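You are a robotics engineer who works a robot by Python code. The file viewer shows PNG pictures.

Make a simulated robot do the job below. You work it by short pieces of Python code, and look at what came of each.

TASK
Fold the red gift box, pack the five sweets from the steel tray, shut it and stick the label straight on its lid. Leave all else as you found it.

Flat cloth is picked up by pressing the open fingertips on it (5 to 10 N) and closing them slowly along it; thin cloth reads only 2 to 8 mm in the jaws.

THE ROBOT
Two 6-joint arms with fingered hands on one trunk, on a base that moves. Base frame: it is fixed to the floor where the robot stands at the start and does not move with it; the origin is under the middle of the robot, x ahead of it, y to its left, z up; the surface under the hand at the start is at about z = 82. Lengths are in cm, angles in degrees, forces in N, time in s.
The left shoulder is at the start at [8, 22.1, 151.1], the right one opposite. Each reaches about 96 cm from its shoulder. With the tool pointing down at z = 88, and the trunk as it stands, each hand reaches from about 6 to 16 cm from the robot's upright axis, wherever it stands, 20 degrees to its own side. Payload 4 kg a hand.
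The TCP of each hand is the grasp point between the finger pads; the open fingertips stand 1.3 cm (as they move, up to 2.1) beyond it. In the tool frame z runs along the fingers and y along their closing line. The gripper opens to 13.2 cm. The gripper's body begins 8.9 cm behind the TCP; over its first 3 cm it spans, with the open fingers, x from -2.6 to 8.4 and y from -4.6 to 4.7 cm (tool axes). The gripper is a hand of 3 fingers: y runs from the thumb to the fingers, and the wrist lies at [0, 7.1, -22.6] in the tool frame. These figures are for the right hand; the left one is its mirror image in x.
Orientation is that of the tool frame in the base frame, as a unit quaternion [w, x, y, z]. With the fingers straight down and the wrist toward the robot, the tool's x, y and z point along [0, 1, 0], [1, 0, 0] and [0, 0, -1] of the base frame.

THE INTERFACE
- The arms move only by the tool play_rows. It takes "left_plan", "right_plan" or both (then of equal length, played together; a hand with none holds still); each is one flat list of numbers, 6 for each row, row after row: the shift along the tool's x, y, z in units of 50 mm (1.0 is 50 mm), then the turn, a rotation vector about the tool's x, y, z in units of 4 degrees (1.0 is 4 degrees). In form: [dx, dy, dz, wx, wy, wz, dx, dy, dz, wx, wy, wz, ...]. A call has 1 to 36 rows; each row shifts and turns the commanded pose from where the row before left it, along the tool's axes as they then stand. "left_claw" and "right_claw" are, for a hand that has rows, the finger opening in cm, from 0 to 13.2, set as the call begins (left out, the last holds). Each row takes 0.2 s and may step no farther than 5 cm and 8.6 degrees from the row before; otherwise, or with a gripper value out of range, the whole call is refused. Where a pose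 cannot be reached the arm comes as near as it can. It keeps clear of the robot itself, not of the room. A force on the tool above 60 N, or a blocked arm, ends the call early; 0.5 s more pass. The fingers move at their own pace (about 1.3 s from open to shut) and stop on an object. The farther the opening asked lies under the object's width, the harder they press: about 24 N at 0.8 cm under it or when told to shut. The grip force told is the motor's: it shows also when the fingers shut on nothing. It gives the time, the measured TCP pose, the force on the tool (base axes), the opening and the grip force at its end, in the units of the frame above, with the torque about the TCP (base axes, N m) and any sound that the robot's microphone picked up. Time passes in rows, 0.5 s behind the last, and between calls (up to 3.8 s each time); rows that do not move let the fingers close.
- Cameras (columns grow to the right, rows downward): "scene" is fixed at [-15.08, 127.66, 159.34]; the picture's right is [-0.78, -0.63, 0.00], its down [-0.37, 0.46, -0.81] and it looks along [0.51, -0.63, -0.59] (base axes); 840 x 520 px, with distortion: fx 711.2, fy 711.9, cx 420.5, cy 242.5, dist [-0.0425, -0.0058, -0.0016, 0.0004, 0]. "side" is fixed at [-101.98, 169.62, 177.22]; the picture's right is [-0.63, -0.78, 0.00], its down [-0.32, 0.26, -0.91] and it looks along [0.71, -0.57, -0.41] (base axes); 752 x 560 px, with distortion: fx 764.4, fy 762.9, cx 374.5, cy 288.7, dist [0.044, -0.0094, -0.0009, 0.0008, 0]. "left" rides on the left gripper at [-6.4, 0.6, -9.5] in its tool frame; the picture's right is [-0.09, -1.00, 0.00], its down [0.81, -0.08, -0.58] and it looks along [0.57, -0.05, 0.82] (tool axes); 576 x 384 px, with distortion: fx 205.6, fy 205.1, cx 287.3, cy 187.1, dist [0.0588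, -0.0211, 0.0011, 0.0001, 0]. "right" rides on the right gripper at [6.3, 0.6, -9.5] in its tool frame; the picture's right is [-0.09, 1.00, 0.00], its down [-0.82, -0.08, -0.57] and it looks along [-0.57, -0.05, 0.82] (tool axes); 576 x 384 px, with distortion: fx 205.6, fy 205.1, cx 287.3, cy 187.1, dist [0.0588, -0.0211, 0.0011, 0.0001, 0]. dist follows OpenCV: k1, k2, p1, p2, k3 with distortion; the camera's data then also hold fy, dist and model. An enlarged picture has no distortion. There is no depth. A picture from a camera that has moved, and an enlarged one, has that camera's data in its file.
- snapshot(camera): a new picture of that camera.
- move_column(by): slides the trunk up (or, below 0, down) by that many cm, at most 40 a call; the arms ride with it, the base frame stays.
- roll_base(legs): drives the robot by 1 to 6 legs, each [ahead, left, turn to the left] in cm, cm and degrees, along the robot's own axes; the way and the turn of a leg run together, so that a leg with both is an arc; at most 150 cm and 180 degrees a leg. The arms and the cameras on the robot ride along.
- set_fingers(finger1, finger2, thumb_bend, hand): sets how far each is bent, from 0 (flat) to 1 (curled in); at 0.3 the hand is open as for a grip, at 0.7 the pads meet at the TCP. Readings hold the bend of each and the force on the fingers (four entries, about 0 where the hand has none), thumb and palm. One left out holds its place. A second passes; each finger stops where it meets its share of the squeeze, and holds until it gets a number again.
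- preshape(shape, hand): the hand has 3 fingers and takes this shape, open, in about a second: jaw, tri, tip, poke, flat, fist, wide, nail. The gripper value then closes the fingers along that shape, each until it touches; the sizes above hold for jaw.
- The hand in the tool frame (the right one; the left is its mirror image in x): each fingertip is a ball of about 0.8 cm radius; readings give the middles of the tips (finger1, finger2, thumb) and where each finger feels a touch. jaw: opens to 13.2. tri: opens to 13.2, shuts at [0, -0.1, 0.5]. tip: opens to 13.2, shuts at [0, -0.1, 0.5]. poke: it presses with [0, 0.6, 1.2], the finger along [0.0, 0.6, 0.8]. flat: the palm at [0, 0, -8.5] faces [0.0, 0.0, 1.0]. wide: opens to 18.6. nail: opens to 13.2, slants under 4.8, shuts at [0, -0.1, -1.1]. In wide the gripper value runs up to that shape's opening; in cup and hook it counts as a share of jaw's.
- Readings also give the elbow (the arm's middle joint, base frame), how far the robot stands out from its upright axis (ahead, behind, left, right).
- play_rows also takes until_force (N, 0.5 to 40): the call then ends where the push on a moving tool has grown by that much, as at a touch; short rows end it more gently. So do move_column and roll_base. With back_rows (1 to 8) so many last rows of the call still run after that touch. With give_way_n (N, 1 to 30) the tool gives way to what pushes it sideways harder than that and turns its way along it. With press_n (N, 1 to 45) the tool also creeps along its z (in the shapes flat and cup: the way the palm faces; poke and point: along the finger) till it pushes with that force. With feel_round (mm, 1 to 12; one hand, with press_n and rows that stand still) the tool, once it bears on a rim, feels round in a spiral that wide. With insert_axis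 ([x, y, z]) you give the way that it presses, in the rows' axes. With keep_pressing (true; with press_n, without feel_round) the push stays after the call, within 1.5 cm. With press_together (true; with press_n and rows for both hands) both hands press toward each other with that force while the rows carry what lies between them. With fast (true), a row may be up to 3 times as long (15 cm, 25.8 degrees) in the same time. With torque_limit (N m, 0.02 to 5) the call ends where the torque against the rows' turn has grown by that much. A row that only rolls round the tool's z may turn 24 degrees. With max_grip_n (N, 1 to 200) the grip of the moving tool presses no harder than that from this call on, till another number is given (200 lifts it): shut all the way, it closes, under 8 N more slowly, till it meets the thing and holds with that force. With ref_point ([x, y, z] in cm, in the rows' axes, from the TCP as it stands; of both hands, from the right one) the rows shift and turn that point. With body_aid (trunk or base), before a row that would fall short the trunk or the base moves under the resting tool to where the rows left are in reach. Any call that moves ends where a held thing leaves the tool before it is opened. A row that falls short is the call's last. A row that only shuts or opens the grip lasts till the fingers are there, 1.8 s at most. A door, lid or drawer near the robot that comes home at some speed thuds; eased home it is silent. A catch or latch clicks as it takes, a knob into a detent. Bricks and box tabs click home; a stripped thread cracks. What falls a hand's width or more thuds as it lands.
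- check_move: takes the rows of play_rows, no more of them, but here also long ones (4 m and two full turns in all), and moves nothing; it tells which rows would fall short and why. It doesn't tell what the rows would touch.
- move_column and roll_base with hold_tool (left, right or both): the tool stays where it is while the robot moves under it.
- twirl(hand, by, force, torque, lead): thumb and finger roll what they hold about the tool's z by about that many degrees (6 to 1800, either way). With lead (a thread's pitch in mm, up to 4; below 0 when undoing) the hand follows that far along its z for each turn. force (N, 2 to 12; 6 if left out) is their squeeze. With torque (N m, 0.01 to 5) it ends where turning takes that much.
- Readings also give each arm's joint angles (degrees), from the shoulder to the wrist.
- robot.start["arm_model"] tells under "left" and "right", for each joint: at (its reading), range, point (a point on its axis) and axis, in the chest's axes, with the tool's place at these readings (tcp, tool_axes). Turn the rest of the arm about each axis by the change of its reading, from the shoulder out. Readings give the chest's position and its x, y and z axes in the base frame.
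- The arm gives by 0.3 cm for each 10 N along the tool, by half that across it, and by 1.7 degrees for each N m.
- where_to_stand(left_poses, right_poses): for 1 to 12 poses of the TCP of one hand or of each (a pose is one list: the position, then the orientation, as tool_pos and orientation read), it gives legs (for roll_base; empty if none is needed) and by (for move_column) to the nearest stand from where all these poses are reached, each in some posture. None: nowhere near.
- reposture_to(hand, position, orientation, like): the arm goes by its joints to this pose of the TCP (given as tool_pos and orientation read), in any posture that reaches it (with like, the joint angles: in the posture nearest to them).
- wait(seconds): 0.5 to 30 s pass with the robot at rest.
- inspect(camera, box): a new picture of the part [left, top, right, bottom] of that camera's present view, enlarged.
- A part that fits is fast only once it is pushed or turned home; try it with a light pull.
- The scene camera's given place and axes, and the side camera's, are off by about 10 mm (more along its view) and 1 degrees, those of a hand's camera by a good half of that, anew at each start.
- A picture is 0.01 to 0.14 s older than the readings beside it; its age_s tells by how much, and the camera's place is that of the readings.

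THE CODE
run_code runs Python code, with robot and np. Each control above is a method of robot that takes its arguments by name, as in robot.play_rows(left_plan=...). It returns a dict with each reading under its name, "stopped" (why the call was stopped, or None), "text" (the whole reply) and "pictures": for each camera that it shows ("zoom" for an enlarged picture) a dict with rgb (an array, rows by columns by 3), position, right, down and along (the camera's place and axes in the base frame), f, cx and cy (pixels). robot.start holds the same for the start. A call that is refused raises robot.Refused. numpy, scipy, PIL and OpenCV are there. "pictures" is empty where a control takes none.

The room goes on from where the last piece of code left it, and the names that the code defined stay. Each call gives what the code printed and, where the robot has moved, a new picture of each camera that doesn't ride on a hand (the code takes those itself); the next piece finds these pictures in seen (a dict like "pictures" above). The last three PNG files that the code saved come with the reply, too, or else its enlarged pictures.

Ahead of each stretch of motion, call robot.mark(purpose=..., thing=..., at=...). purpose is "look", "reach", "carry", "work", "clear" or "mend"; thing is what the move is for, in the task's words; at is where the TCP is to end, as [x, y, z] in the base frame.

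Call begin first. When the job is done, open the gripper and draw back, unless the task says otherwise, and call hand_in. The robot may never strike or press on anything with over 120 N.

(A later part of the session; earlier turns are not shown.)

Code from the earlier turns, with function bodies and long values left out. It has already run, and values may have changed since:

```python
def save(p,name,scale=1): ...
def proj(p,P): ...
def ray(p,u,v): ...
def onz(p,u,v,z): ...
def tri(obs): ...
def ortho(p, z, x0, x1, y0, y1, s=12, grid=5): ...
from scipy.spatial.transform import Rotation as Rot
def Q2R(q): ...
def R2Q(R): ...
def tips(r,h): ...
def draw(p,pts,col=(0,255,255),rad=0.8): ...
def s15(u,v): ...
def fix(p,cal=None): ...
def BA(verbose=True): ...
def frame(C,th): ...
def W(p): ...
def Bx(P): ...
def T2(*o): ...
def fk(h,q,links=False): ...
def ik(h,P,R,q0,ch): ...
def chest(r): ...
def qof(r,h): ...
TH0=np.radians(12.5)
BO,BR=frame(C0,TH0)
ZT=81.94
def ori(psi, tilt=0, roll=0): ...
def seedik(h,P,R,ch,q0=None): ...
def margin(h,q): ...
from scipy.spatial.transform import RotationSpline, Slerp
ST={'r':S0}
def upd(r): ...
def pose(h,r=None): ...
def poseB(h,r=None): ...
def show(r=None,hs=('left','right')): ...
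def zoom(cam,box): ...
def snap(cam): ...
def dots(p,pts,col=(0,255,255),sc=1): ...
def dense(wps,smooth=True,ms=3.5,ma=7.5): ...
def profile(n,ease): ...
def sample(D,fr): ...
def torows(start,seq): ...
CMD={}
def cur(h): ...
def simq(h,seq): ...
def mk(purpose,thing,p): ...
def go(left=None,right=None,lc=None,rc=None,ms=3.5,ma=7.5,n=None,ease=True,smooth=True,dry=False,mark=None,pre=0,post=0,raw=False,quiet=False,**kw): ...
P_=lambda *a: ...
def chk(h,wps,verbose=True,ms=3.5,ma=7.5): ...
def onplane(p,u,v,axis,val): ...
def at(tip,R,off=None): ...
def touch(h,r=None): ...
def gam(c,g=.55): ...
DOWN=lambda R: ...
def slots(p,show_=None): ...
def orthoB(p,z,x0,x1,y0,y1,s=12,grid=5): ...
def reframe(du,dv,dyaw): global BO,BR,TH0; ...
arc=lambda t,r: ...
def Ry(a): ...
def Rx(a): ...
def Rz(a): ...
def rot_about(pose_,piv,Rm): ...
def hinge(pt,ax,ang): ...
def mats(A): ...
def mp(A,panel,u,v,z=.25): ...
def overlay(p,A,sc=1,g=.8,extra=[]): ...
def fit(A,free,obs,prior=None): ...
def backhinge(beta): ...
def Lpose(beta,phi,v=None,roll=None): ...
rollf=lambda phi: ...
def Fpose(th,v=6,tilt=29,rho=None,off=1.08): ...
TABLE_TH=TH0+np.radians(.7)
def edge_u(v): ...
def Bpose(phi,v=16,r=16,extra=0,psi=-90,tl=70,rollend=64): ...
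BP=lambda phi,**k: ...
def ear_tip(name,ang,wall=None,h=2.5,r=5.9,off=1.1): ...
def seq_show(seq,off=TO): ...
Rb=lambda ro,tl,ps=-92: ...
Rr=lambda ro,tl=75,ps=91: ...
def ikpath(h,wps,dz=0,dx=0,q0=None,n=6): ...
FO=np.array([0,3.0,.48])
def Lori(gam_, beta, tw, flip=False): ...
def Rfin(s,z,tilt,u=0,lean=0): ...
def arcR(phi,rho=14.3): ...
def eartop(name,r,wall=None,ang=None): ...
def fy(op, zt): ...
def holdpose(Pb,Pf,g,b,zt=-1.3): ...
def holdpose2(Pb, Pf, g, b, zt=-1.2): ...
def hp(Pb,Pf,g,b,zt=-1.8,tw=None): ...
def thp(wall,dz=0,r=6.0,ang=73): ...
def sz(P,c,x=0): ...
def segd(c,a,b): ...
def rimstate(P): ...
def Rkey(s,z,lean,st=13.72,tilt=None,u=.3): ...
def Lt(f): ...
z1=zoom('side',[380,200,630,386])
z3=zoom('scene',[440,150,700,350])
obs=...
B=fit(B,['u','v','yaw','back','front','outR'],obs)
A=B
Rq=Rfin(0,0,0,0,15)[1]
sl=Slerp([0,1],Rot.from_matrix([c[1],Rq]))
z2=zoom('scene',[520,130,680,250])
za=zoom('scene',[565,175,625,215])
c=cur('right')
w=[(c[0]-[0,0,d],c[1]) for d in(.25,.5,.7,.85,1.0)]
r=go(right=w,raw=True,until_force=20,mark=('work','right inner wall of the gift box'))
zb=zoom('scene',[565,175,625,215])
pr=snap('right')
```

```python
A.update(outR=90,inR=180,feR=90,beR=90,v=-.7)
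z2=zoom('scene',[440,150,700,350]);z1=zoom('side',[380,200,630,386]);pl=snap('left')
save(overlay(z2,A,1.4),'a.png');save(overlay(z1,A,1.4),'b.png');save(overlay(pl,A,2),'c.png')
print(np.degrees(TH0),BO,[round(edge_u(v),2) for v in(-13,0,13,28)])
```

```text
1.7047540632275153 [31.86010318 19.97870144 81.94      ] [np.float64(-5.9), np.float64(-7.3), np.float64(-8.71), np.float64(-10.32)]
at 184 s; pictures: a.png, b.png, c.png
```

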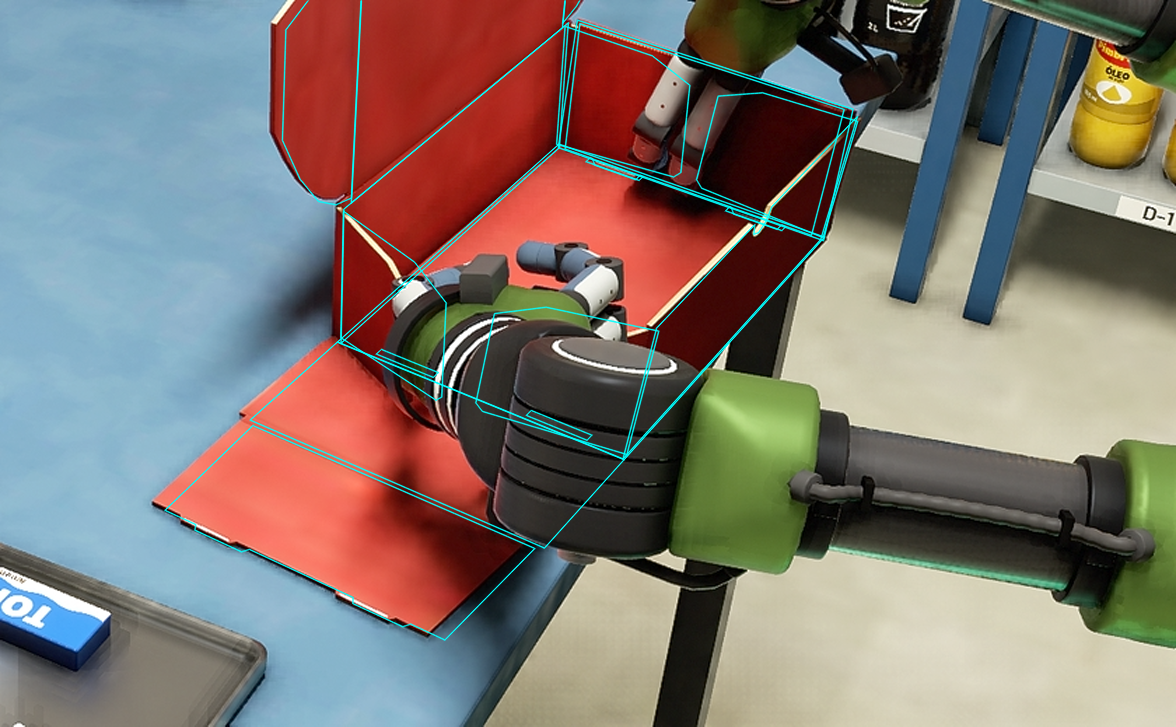

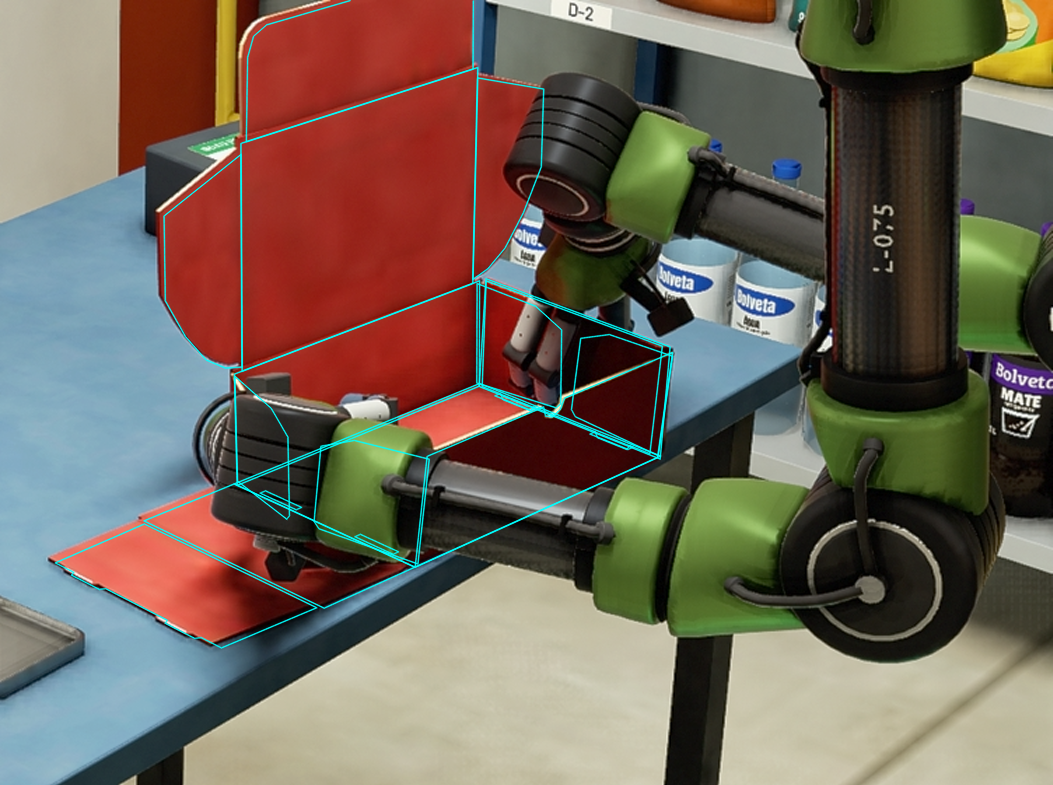

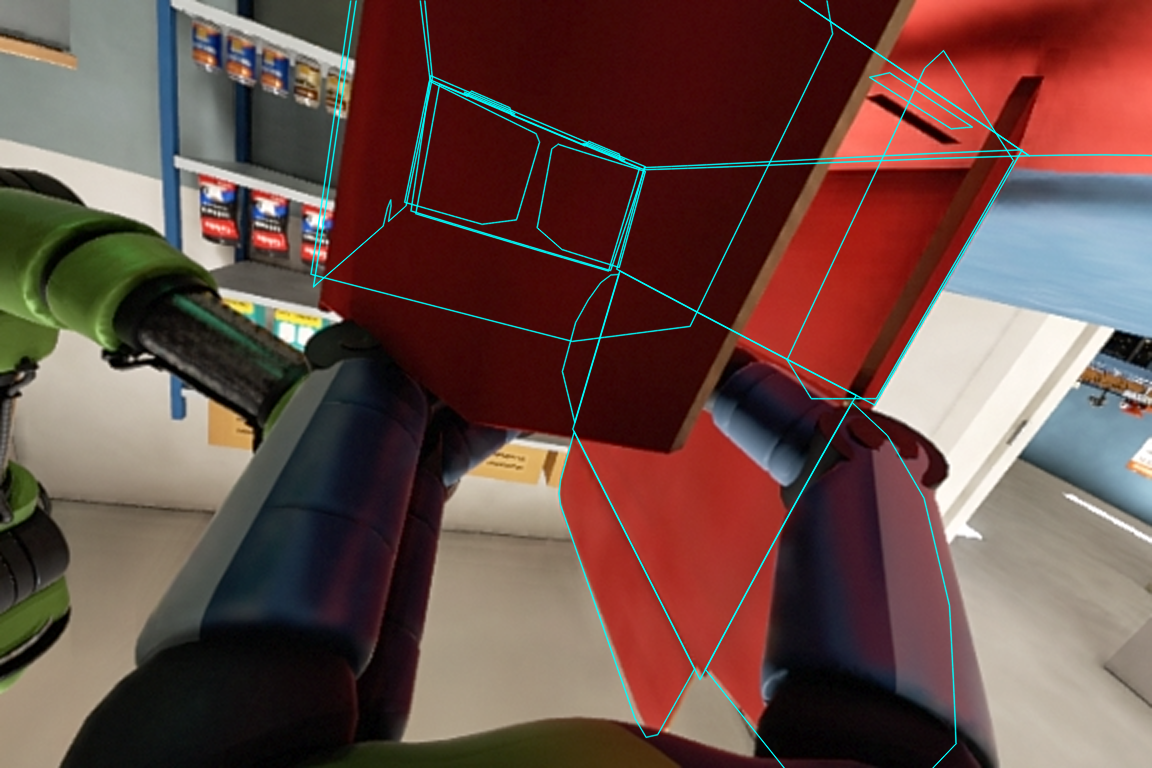

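```python
A.update(feL=50,beL=55)
obs=[(z2,1.4,152,502,'inL',7.55,29.33),(z2,1.4,427,636,'inL',-7.55,29.33),(z1,1.4,48,559,'inL',7.55,29.33),(z1,1.4,215,642,'inL',-7.55,29.33),(z2,1.4,272,24,'dustL',29,18.7),(z1,1.4,157,209,'dustL',29,18.7),(z1,1.4,544,88,'dustR',29,-18.7),
(z2,1.4,337,207,'back',16.2,12.33),(z2,1.4,855,121,'front',-16.2,-12.33),(z2,1.4,650,327,'front',-16.2,12.33),(z2,1.4,575,20,'outR',8.15,-20.9),(z2,1.4,851,111,'outR',-8.15,-20.9),(z2,1.4,824,240,'base',-8.15,-12.5),(z1,1.4,661,458,'base',-8.15,-12.5),
(pl,2,670,452,'feL',-14.35,20.05),(pl,2,470,423,'feL',-15.55,17.7),(pl,2,1033,78,'beL',8.6,20.0)]
A=fit(A,['u','v','yaw','back','front','feL','beL'],obs)
reframe(A['u'],A['v'],A['yaw']);A.update(u=0,v=0,yaw=0)
print(np.degrees(TH0),BO,[round(edge_u(v),2) for v in(-13,0,13,28)],np.degrees(TABLE_TH))
show()
print(Bx(onz(fix(z2),262/1.4,650/1.4,ZT+1.2)),Bx(onz(fix(z2),255/1.4,700/1.4,ZT+1.2)))
```

```text
{'u': 0.19, 'v': -0.64, 'yaw': -1.08, 'back': 85.39, 'front': 86.19, 'feL': 24.15, 'beL': 62.86} res mm [0.9 0.2 0.2 3.5 0.2 2.  0.4 1.6 2.  1.  2.2 0.7 0.7 1.7 1.8 2.4 1.7]
0.6281186964414377 [32.07231439 19.34622397 81.94      ] [np.float64(-5.8), np.float64(-7.44), np.float64(-9.09), np.float64(-11.0)] 7.860000000000001
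t 184.2 stopped None | chest z 136.96 | ['heard: click, click']
  left [-2.94 11.57  8.21] z [ 0.23 -0.94 -0.25] y [-0.94 -0.28  0.21] F [0.8 0.2 4.8] open 1.35 ff [5.0, 0.0, 0.0, 0.1, 0.0, 0.0] q [29, -14, 106, 67, -62, -167]
     tips [[-3.1, 12.2, 7.1], [-2.21, 11.97, 9.37], [-0.22, 11.99, 7.52]]
  right [  0.54 -11.12   2.27] z [ 0.27  0.   -0.96] y [-0.02  1.   -0.  ] F [-3.3 -2.2 20.3] open 1.41 ff [13.8, 8.2, 0.1, 0.0, 23.9, 0.1] q [-33, 10, 95, -44, -107, -70]
     tips [[-0.56, -11.11, 1.64], [1.71, -10.96, 2.42], [0.67, -13.09, 2.24]]
[-2.80110171 35.65576393  1.2       ] [-4.3095955  38.48276836  1.2       ]
at 184 s; pictures: none, as the robot has not moved
```

```python
print(CMD.keys())
TURN=9.0;piv=P_(.6,-12.1,0)
def turned(P,a=TURN): return rot_about(P,piv,Rz(a))
Rp=Lori(2,27,-13,True)
preL=turned((P_(0,19.5,10),Rp));endL=turned((P_(0,8.2,5.3),Rp));lowL=turned((P_(0,18.5,5.3),Rp))
print(ikpath('left',[preL,lowL,endL]).round())
cL=cur('left');cR=cur('right');sl=Slerp([0,1],Rot.from_matrix([cL[1],preL[1]]))
up=0 if 'right' in CMD else 1.0
cR0=(np.r_[cR[0][:2],2.3] if 'right' in CMD else cR[0]+[0,0,1.0],cR[1])
fr=[0,0,0,.15,.4,.65,.88,1]
wRr=[turned(cR0,TURN*f) for f in fr]
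wLl=[(cL[0]+[0,.1,1.1],cL[1]),(cL[0]+[0,.6,2.4],cL[1])]+[((cL[0]+[0,.6,2.6])*(1-f)+preL[0]*f,sl(f).as_matrix()) for f in(.15,.35,.57,.78,.93,1)]
print(simq('right',wRr).round()[-1],simq('left',wLl).round()[[0,3,-1]])
r=go(left=wLl,right=wRr,raw=True,lc=5.0,mark=('carry','gift box, turned so its left wing overhangs the table','right'))
CMD.clear()
reframe(*(turned((P_(0,0,0),np.eye(3)))[0][:2]),TURN);A.update(feL=62,beL=63)
z2=zoom('scene',[440,150,700,350]);z1=zoom('side',[380,200,630,386]);pl=snap('left')
save(overlay(z2,A,1.4),'a.png');save(overlay(z1,A,1.4),'b.png');save(overlay(pl,A,2),'c.png')
```

```text
dict_keys(['left'])
[[  39.  -10.  113.   56.  -78. -167.    0.]
 [  37.  -11.  106.   58.  -72. -172.    0.]
 [  18.  -15.  109.   51.  -56. -161.    0.]]
[ -32.    8.   98.  -44. -102.  -79.    0.] [[  29.  -13.  106.   67.  -63. -165.    0.]
 [  34.  -12.  110.   62.  -70. -164.    0.]
 [  39.  -10.  113.   56.  -78. -167.    0.]]
t 186.3 stopped None | chest z 136.93 | []
  left [-5.02 18.99 10.01] z [ 0.17 -0.88 -0.45] y [-0.94 -0.29  0.2 ] F [0.4 0.3 0.2] open 4.92 ff [0.0, 0.1, 0.1, 0.0, 0.1, 0.0] q [40, -11, 114, 57, -78, -167]
     tips [[-8.39, 18.0, 9.37], [-7.7, 17.15, 11.54], [-1.76, 19.58, 9.16]]
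  right [  0.44 -11.29   2.42] z [ 0.25  0.05 -0.97] y [-0.18  0.98  0.  ] F [0.7 0.9 2.3] open 1.33 ff [13.4, 5.9, 0.0, 0.1, 19.2, 0.1] q [-32, 8, 99, -43, -102, -78]
     tips [[-0.59, -11.21, 1.69], [1.65, -11.11, 2.52], [0.8, -13.26, 2.2]]
at 186 s; pictures: scene, side, a.png, b.png, c.png
```

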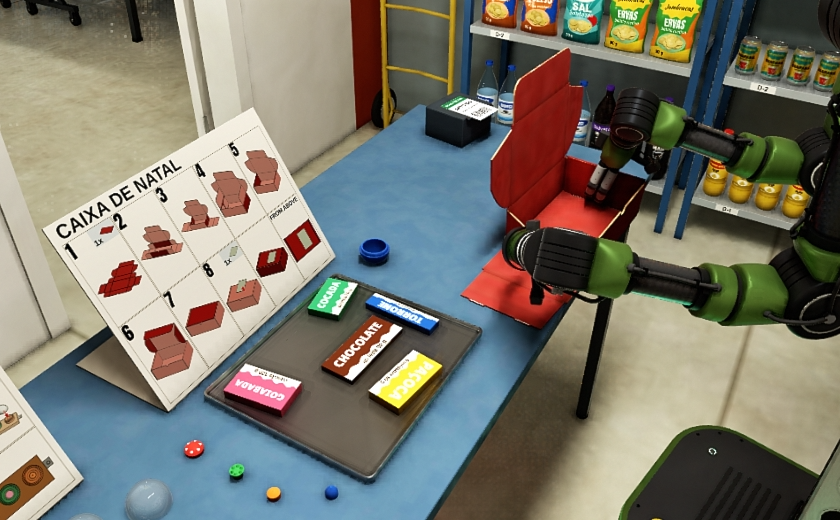

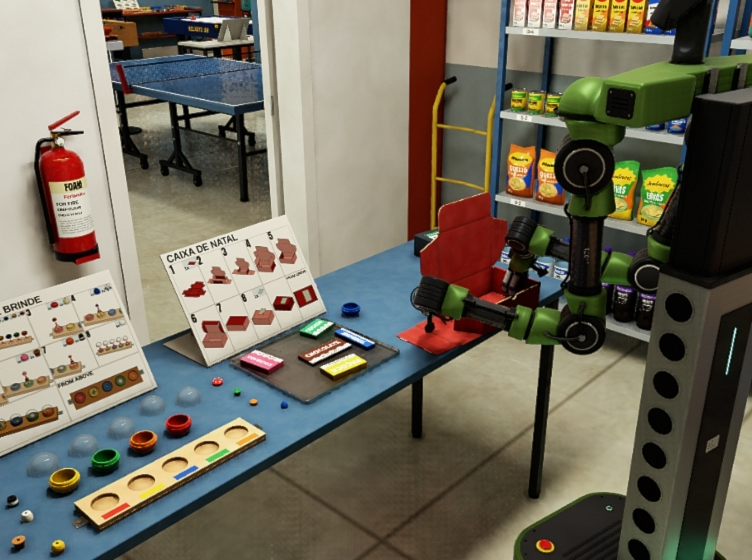

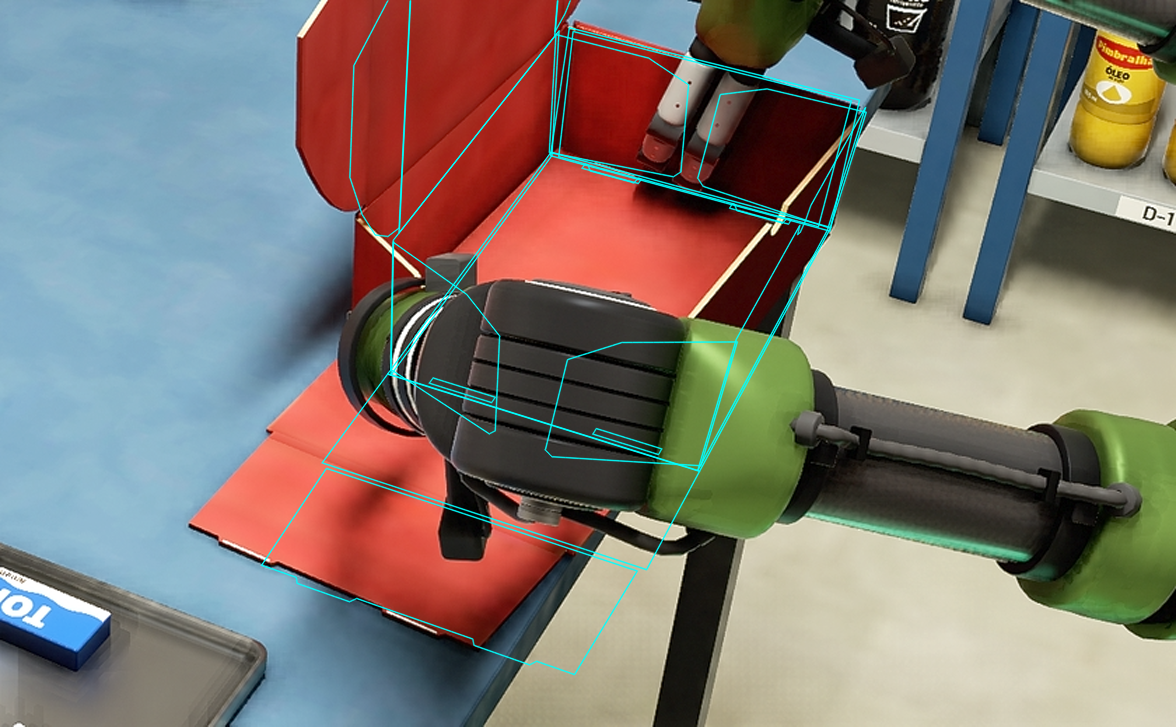

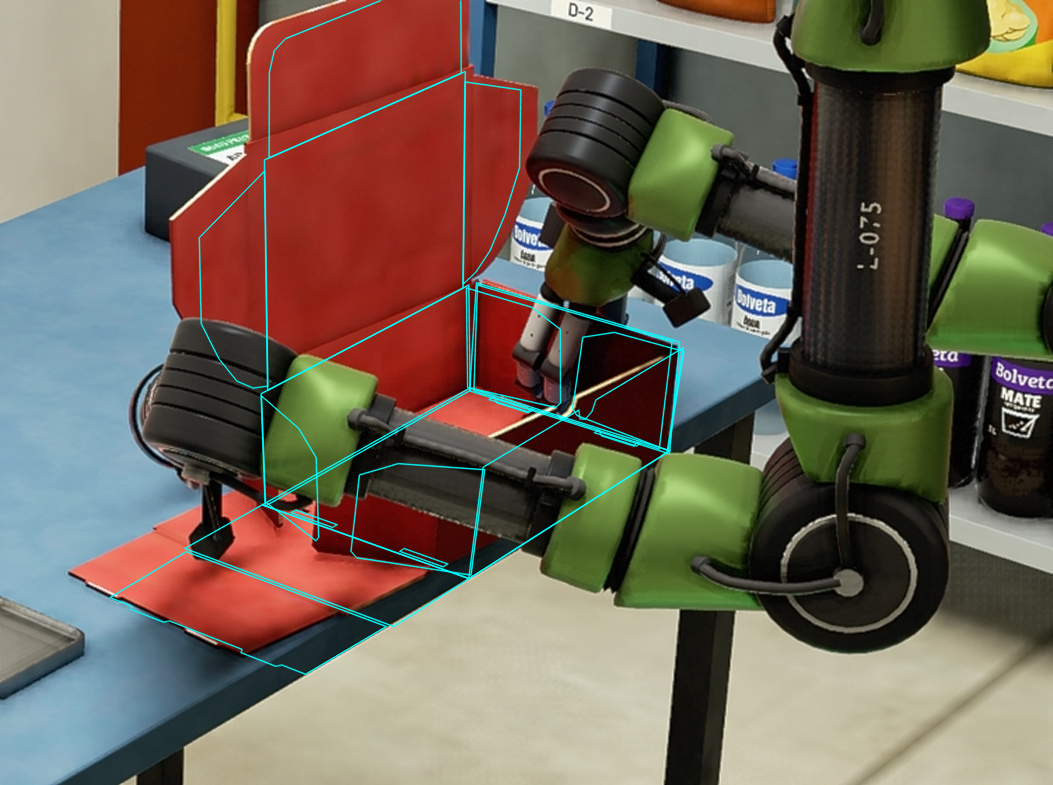

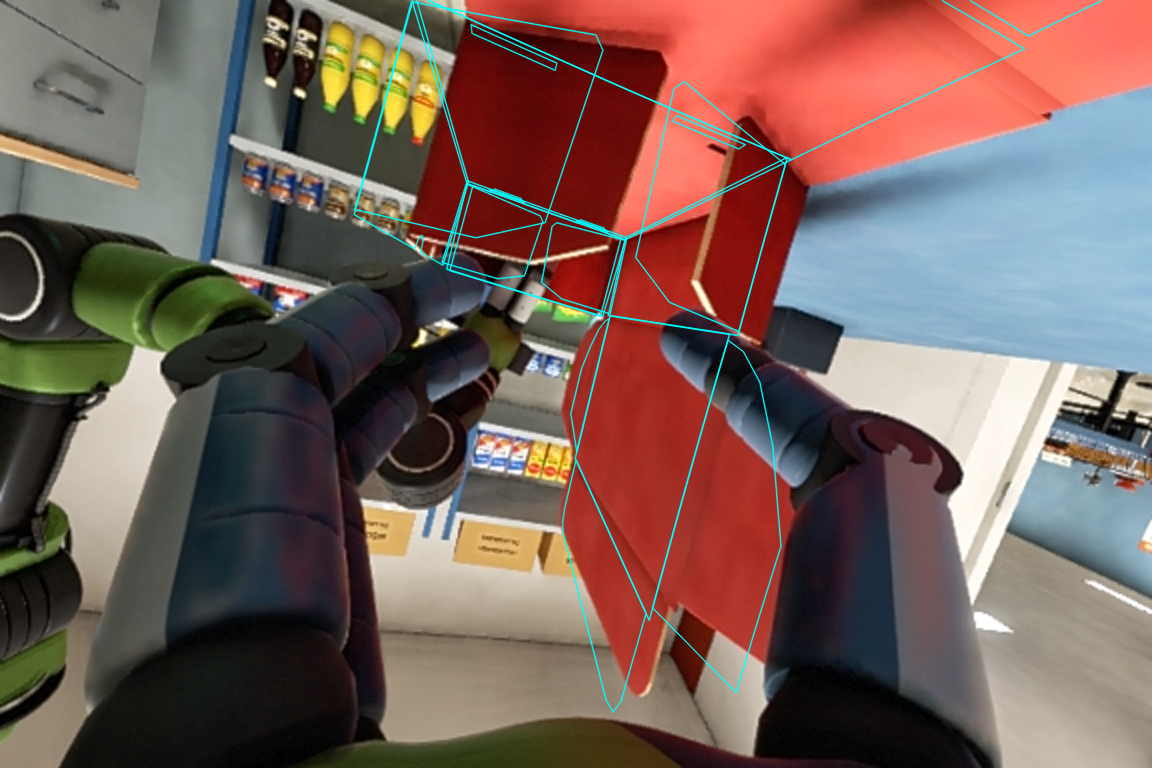

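```python
obs=[(z2,1.4,189,525,'inL',7.55,29.33),(z2,1.4,478,647,'inL',-7.55,29.33),(z1,1.4,69,573,'inL',7.55,29.33),(z1,1.4,248,650,'inL',-7.55,29.33),(z2,1.4,298,38,'dustL',29,18.7),(z1,1.4,170,219,'dustL',29,18.7),(z1,1.4,538,87,'dustR',29,-18.7),
(z2,1.4,357,218,'back',16.2,12.33),(z2,1.4,574,22,'outR',8.15,-20.9),(z2,1.4,267,431,'outL',8.15,20.9),(pl,2,1050,116,'outL',8.15,20.9),(pl,2,808,186,'base',8.15,12.5),
(pl,2,607,246,'feL',-14.35,20.05),(pl,2,530,262,'feL',-15.55,17.7),(pl,2,412,238,'front',-16.2,12.33),(pl,2,695,282,'beL',14.35,20.05),(pl,2,713,311,'beL',15.55,17.7),(pl,2,745,117,'beL',8.6,20.0)]
B=fit(dict(A,yaw=-5),['u','v','yaw','back','front','feL','beL'],obs)
print([round(edge_u(v),2) for v in(-13,0,13,28)]);show(hs=['left'])
```

```text
{'u': 1.27, 'v': -0.29, 'yaw': -5.77, 'back': 85.52, 'front': 83.82, 'feL': 54.38, 'beL': 63.68} res mm [1.3 0.9 1.5 3.1 1.9 1.9 0.8 1.9 1.8 1.5 2.4 5.1 0.2 2.  3.1 1.  4.2 2.4]
[np.float64(-5.89), np.float64(-5.49), np.float64(-5.09), np.float64(-4.62)]
t 186.3 stopped None | chest z 136.93 | []
  left [-0.09 19.49 10.01] z [ 0.03 -0.89 -0.45] y [-0.97 -0.14  0.2 ] F [0.4 0.2 0.2] open 4.92 ff [0.0, 0.1, 0.1, 0.0, 0.1, 0.0] q [40, -11, 114, 57, -78, -167]
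     tips [[-3.57, 19.04, 9.37], [-3.02, 18.08, 11.54], [3.23, 19.56, 9.16]]
at 186 s; pictures: none, as the robot has not moved
```

```python
A.update({k:B[k] for k in('back','front','feL','beL')})
cR=cur('right');cL=cur('left');pv=P_(cR[0][0]+.15,-12.2,0)
Rp=Lori(2,28,-14,True)
fr=[.2,.5,.8,1,1]
wRr=[rot_about(cR,pv,Rz(5.6*f)) for f in fr]
sl=Slerp([0,1],Rot.from_matrix([cL[1],Rp]))
wLl=[(cL[0]*(1-f)+P_(0,18.9,5.5)*f,sl(f).as_matrix()) for f in(.1,.35,.65,.9,1)]
print(simq('left',wLl).round()[-1])
r=go(left=wLl,right=wRr,raw=True,lc=5.8,mark=('carry','gift box, turned so its left wing overhangs the table','right'))
z2=zoom('scene',[440,150,700,350]);z1=zoom('side',[380,200,630,386]);pl=snap('left')
save(overlay(z2,A,1.4),'a.png');save(overlay(z1,A,1.4),'b.png');save(overlay(pl,A,2),'c.png')
```

```text
[  38.  -11.  107.   56.  -73. -171.    0.]
t 187.8 stopped None | chest z 136.93 | []
  left [ 0.11 19.07  5.25] z [ 0.03 -0.88 -0.48] y [-0.97 -0.15  0.21] F [ 0.1  0.1 -0.4] open 5.7 ff [0.0, 0.0, 0.0, 0.0, 0.0, 0.0] q [38, -11, 108, 56, -73, -171]
     tips [[-3.64, 18.69, 4.65], [-3.03, 17.52, 6.82], [3.78, 19.23, 4.28]]
  right [  0.56 -11.12   2.37] z [ 0.25  0.03 -0.97] y [-0.12  0.99  0.01] F [ 0.1 -0.   4.1] open 1.33 ff [13.7, 6.0, 0.0, 0.0, 19.8, 0.0] q [-32, 6, 100, -42, -98, -83]
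     tips [[-0.47, -10.98, 1.64], [1.77, -11.01, 2.47], [0.79, -13.11, 2.14]]
at 188 s; pictures: scene, side, a.png, b.png, c.png
```

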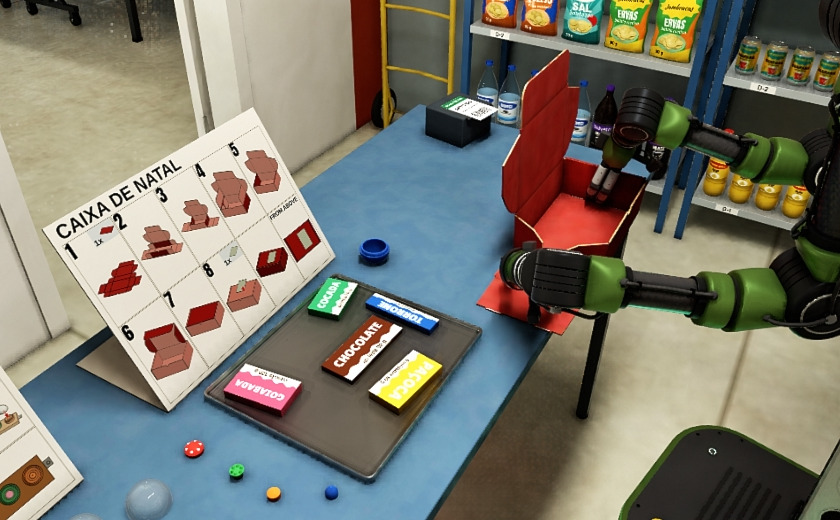

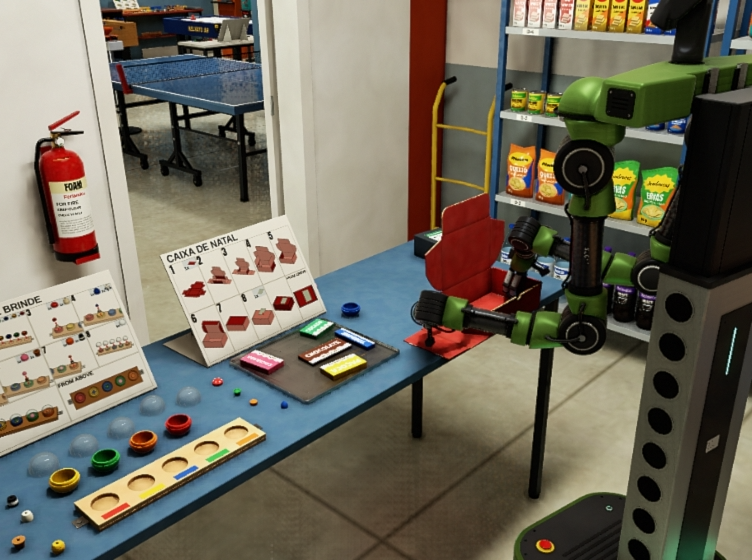

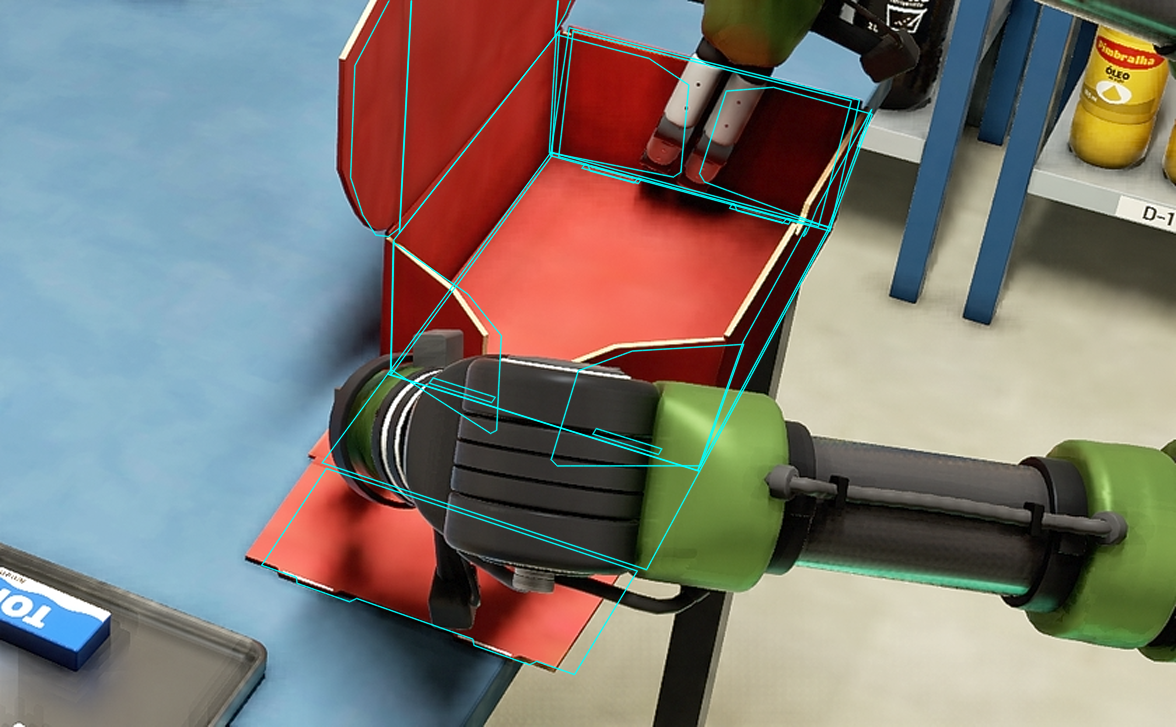

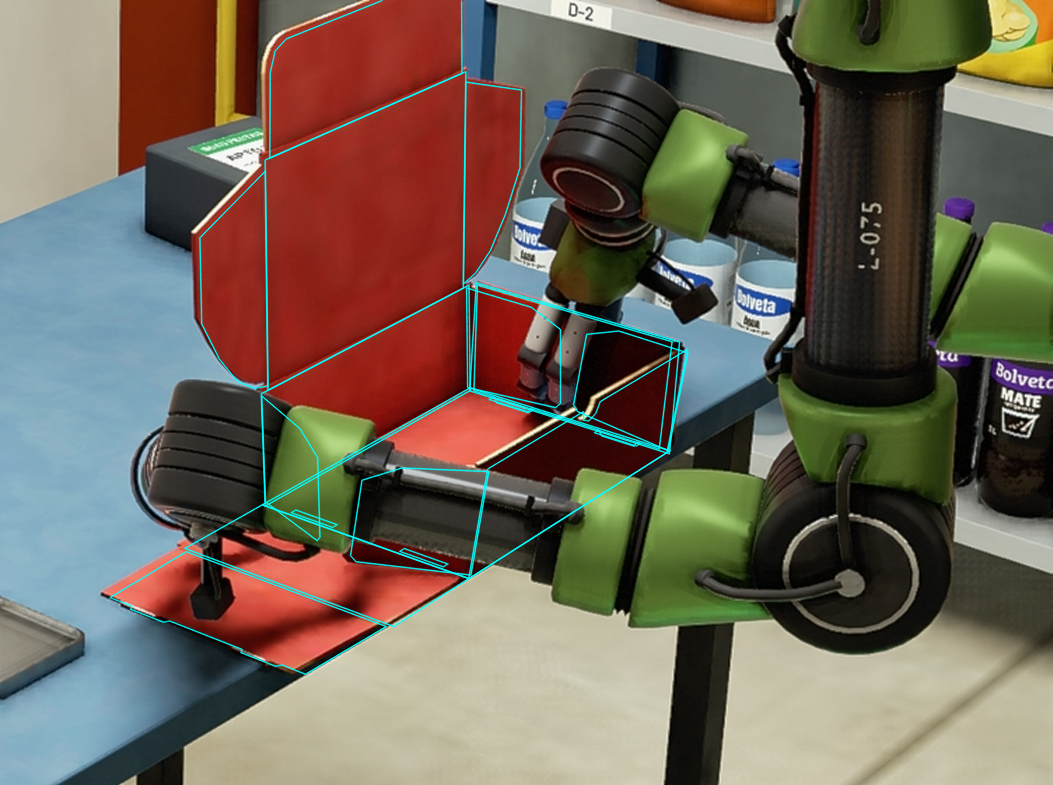

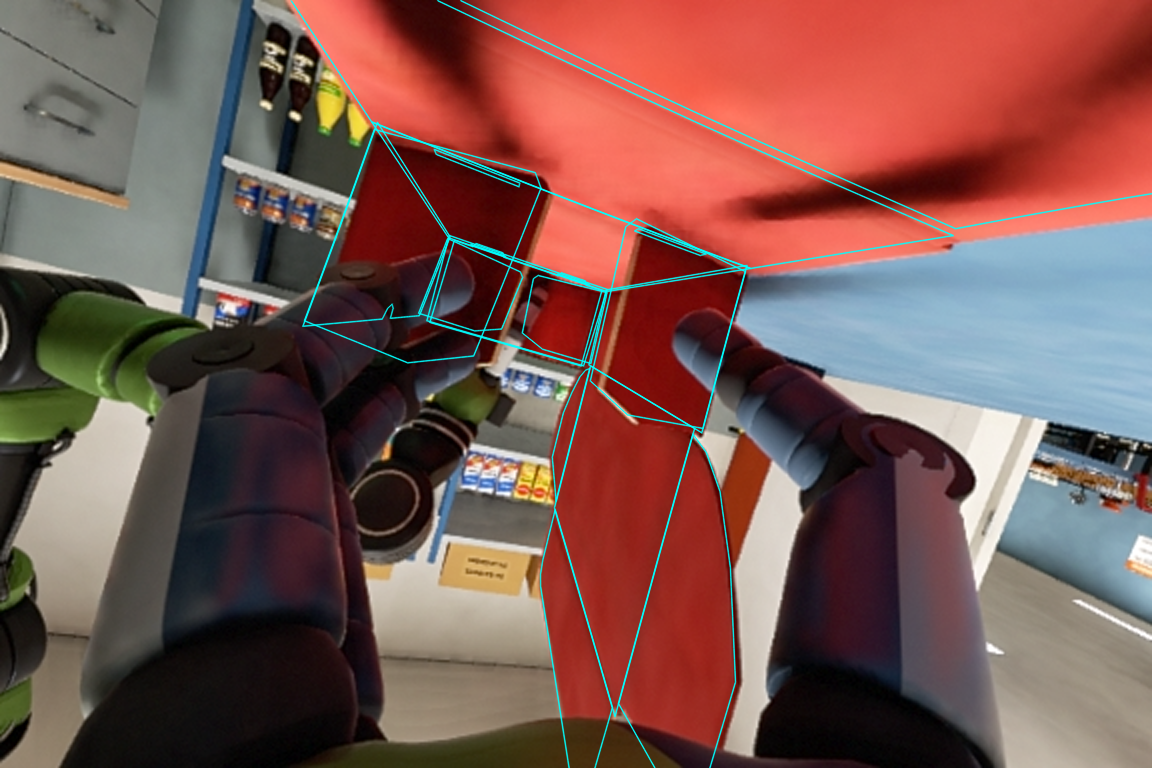

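```python
obs=[(z2,1.4,246,557,'inL',7.55,29.33),(z2,1.4,555,669,'inL',-7.55,29.33),(z1,1.4,101,594,'inL',7.55,29.33),(z1,1.4,295,671,'inL',-7.55,29.33),(z2,1.4,341,58,'dustL',29,18.7),(z1,1.4,193,232,'dustL',29,18.7),(z1,1.4,525,89,'dustR',29,-18.7),
(z2,1.4,385,236,'back',16.2,12.33),(z2,1.4,726,338,'front',-16.2,12.33),(z2,1.4,308,456,'outL',8.15,20.9),(z2,1.4,456,291,'beL',15.55,17.7),(z2,1.4,487,333,'beL',14.35,20.05),(z2,1.4,619,343,'feL',-15.55,17.7),(z2,1.4,568,29,'outR',8.15,-20.9),(z2,1.4,830,230,'base',-8.15,-12.5),
(pl,2,952,246,'outL',8.15,20.9),(pl,2,747,270,'base',8.15,12.5),(pl,2,374,132,'base',-8.15,12.5),(pl,2,636,421,'beL',15.55,17.7)]
A=fit(A,['u','v','yaw','back','front','feL','beL'],obs)
reframe(A['u'],A['v'],A['yaw']);A.update(u=0,v=0,yaw=0);print([round(edge_u(v),2) for v in(-13,0,13,28)])
tipsL=np.array(ST['r']['left_fingertips'])
def earang(name,c,rad=.85):
    f=-1 if name[0]=='f' else 1
    for a in np.arange(40,170,.5):
        M=np.linalg.inv(mats(dict(A,**{name:a}))[name]);q=M@np.r_[c,1]
        if q[2]<.125-rad-.125: return a,round(q[1]-12.33,1),round(f*q[0]-8.15,1)
for g,du,v in[(2,0,8.2),(-2,0,8.2),(-2,.2,8.1),(-4,.1,8.1)]:
    R=Lori(g,26,-14,True);p=P_(du,v,5.0)
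    T=p+tipsL@R.T
    print(g,du,v,earang('feL',T[0]),earang('feL',T[1]),earang('beL',T[2]),(p+R@[-8.4,0,-8.9]).round(1),ikpath('left',[(p,R)]).round()[0])
```

```text
{'u': 0.18, 'v': -0.09, 'yaw': -1.2, 'back': 85.26, 'front': 85.35, 'feL': 58.17, 'beL': 62.27} res mm [0.9 0.6 1.3 0.8 0.7 0.9 0.7 1.  1.7 2.1 0.5 0.6 1.6 3.1 0.9 2.4 3.9 4.7
 2.1]
[np.float64(-5.79), np.float64(-5.66), np.float64(-5.54), np.float64(-5.39)]
2 0 8.2 (np.float64(142.5), np.float64(6.5), np.float64(3.9)) (np.float64(143.0), np.float64(7.8), np.float64(6.1)) (np.float64(139.0), np.float64(6.2), np.float64(3.5)) [-2.4 19.7  1.6] [  18.  -14.  108.   52.  -57. -161.    0.]
-2 0 8.2 (np.float64(141.5), np.float64(6.3), np.float64(3.9)) (np.float64(142.5), np.float64(7.6), np.float64(6.1)) (np.float64(140.5), np.float64(6.3), np.float64(3.5)) [-1.6 19.8  1.6] [  19.  -11.  106.   54.  -61. -164.    0.]
-2 0.2 8.1 (np.float64(140.5), np.float64(6.5), np.float64(3.9)) (np.float64(141.5), np.float64(7.8), np.float64(6.1)) (np.float64(142.5), np.float64(6.2), np.float64(3.5)) [-1.4 19.7  1.6] [  19.  -11.  106.   54.  -61. -164.    0.]
-4 0.1 8.1 (np.float64(140.5), np.float64(6.3), np.float64(3.9)) (np.float64(142.0), np.float64(7.6), np.float64(6.1)) (np.float64(142.5), np.float64(6.4), np.float64(3.5)) [-1.1 19.8  1.6] [  19.  -10.  105.   55.  -63. -165.    0.]
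at 188 s; pictures: none, as the robot has not moved
```

```python
R=Lori(-2,27.5,-14,True)
r=go(left=[(P_(.1,14,5.1),Lori(1,28,-14,True)),(P_(.1,8.4,5.05),R)],ms=2.4,mark=('work','left ears of the gift box'))
print(touch('left'));show(r,['right'])
z2=zoom('scene',[440,150,700,350]);pl=snap('left')
B=dict(A,feL=138,beL=138)
save(overlay(z2,B,1.4),'a.png');save(overlay(pl,B,2),'c.png')
```

```text
t 190.4 stopped None | chest z 136.93 | []
  left [0.31 8.3  4.76] z [-0.04 -0.88 -0.47] y [-0.97 -0.08  0.22] F [-1.2 -0.1 -1.6] open 5.8 ff [0.0, 0.7, 0.0, 0.0, 0.7, 0.0] q [18, -12, 107, 51, -62, -163]
     tips [[-3.46, 8.19, 4.19], [-2.98, 7.0, 6.44], [3.98, 8.34, 3.77]]
[None, ([-4.87, 7.95, 7.41], [-1.89, 0.95, 0.96]), ([4.9, 7.9, 3.87], [0.92, -0.43, 0.1])]
t 190.4 stopped None | chest z 136.93 | []
  right [  0.61 -11.04   2.37] z [ 0.26  0.04 -0.97] y [-0.14  0.99  0.  ] F [-0.2 -0.9  2.9] open 1.33 ff [13.5, 5.9, 0.0, 0.1, 19.8, 0.0] q [-32, 6, 100, -42, -98, -83]
     tips [[-0.42, -10.92, 1.64], [1.82, -10.9, 2.47], [0.89, -13.02, 2.14]]
at 190 s; pictures: scene, side, a.png, c.png
```

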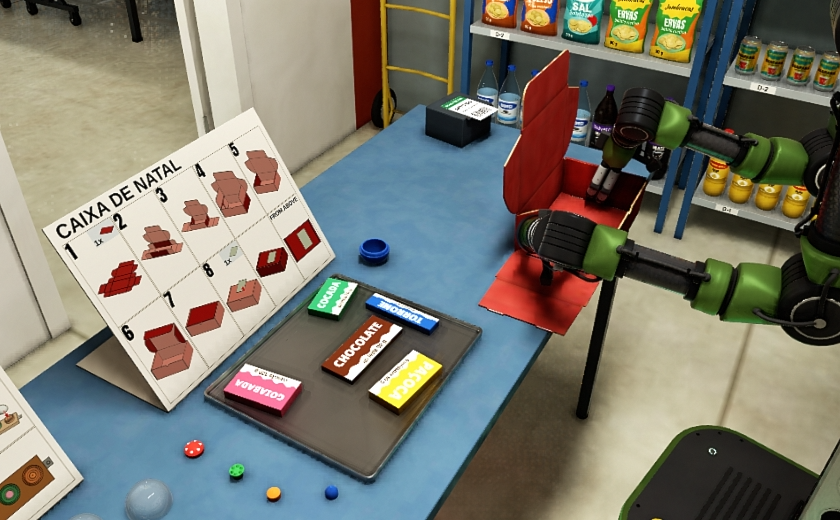

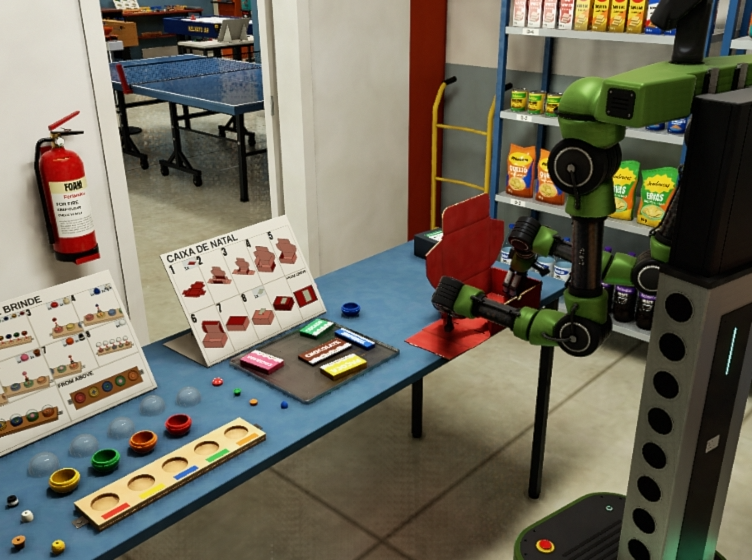

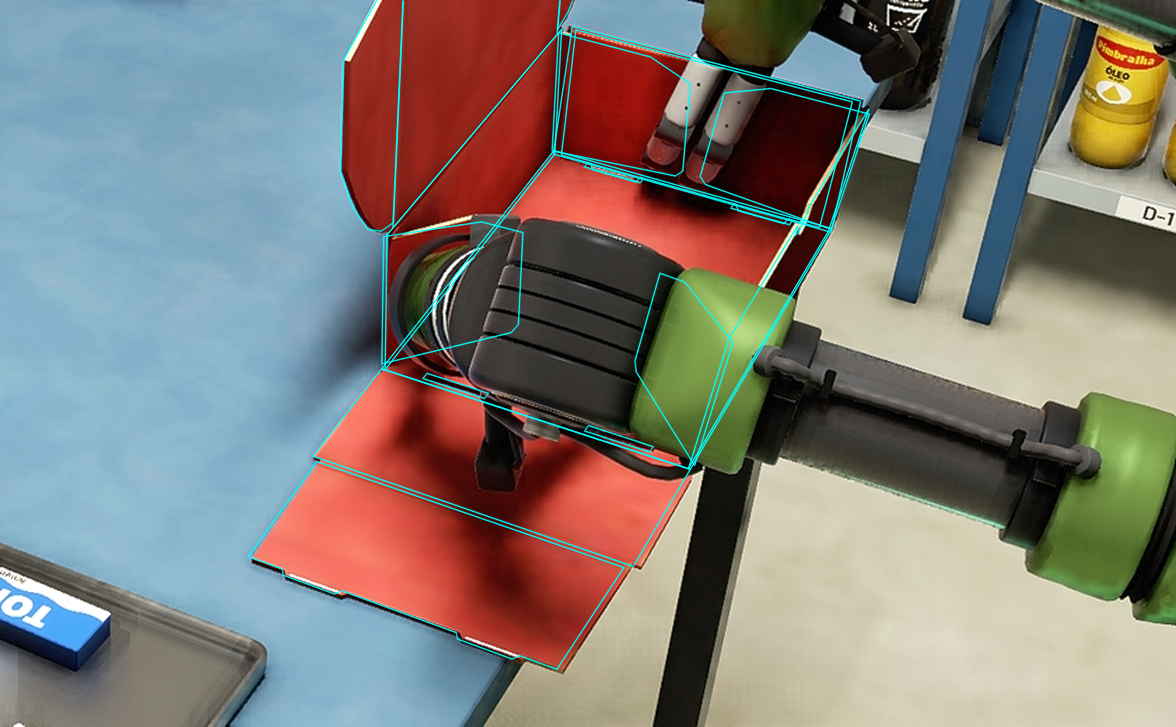

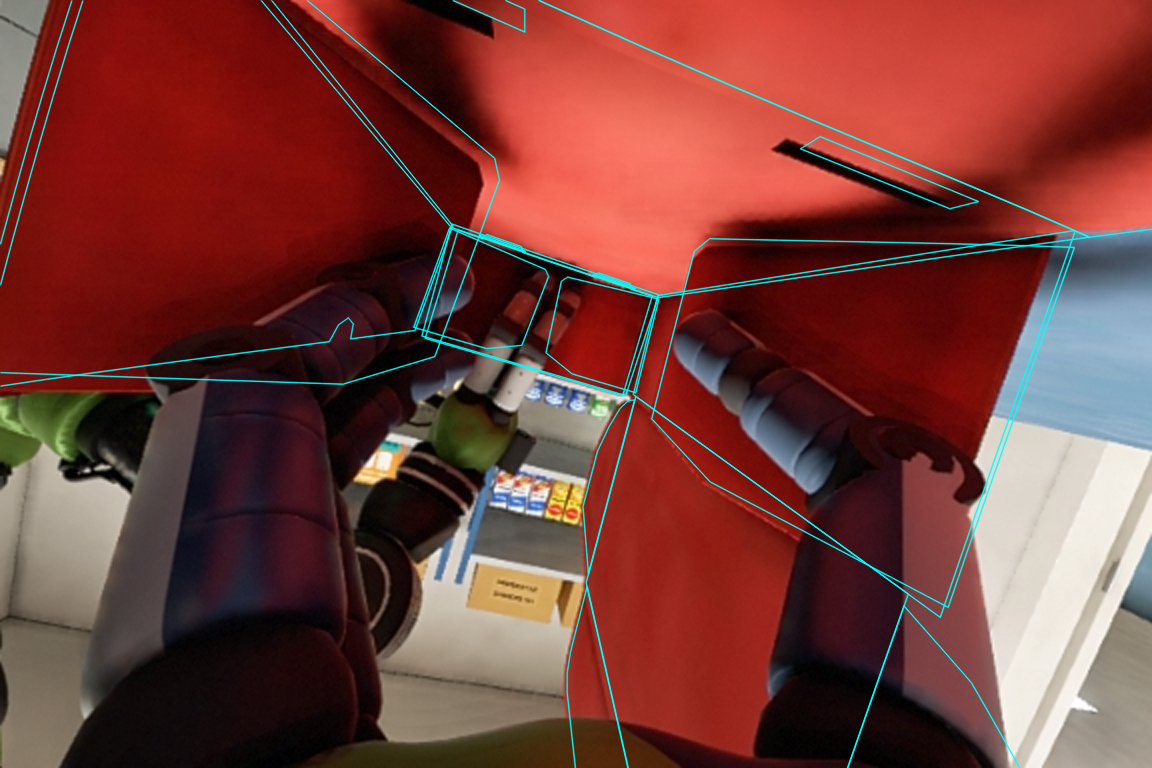

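```python
c=cur('left')
r=go(left=[(c[0]+[0,-.3,0],c[1]),(c[0]+[0,-.55,0],c[1])],raw=True,mark=('work','left ears of the gift box'))
r=upd(robot.wait(seconds=9));print(r['left_finger forces'])
def Lfin(s,z,tilt,u=0,lean=0):
    R=ori(-90,tilt)@Rot.from_euler('y',lean,degrees=True).as_matrix()
    return at((u,s,z),R,FO)
c=cur('left');Lpre=Lfin(28.6,-2.35,78,-10.8,21);sl=Slerp([0,1],Rot.from_matrix([c[1],Lpre[1]]))
r=go(left=[(P_(0,13,5.4),c[1]),(P_(-1,19.5,6.5),sl(.2).as_matrix())],ms=3,mark=('clear','left ears of the gift box'))
z2=zoom('scene',[440,150,700,350]);pl=snap('left');z1=zoom('side',[380,200,630,386])
B=dict(A,feL=88,beL=88)
save(overlay(z2,B,1.4),'a.png');save(overlay(z1,B,1.4),'b.png');save(overlay(pl,B,2),'c.png')
```

```text
t 191.2 stopped None | chest z 136.93 | []
  left [0.34 7.95 4.78] z [-0.04 -0.88 -0.47] y [-0.97 -0.08  0.22] F [0.7 0.6 0. ] open 5.82 ff [0.0, 0.6, 0.0, 0.1, 0.6, 0.0] q [18, -12, 107, 51, -61, -162]
     tips [[-3.43, 7.84, 4.21], [-3.04, 6.66, 6.38], [4.16, 7.87, 3.78]]
[0.0, 0.5, 0.0, 0.1, 0.6, 0.0]
t 202.0 stopped None | chest z 136.93 | []
  left [-0.87 19.61  6.52] z [ 0.01 -0.92 -0.38] y [-0.88 -0.19  0.44] F [-0.1  0.4 -0.1] open 5.8 ff [0.0, 0.1, 0.0, 0.0, 0.0, 0.0] q [39, -9, 107, 52, -80, -157]
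     tips [[-4.6, 18.88, 6.83], [-3.57, 17.93, 8.91], [2.56, 20.03, 4.65]]
at 202 s; pictures: scene, side, a.png, b.png, c.png
```

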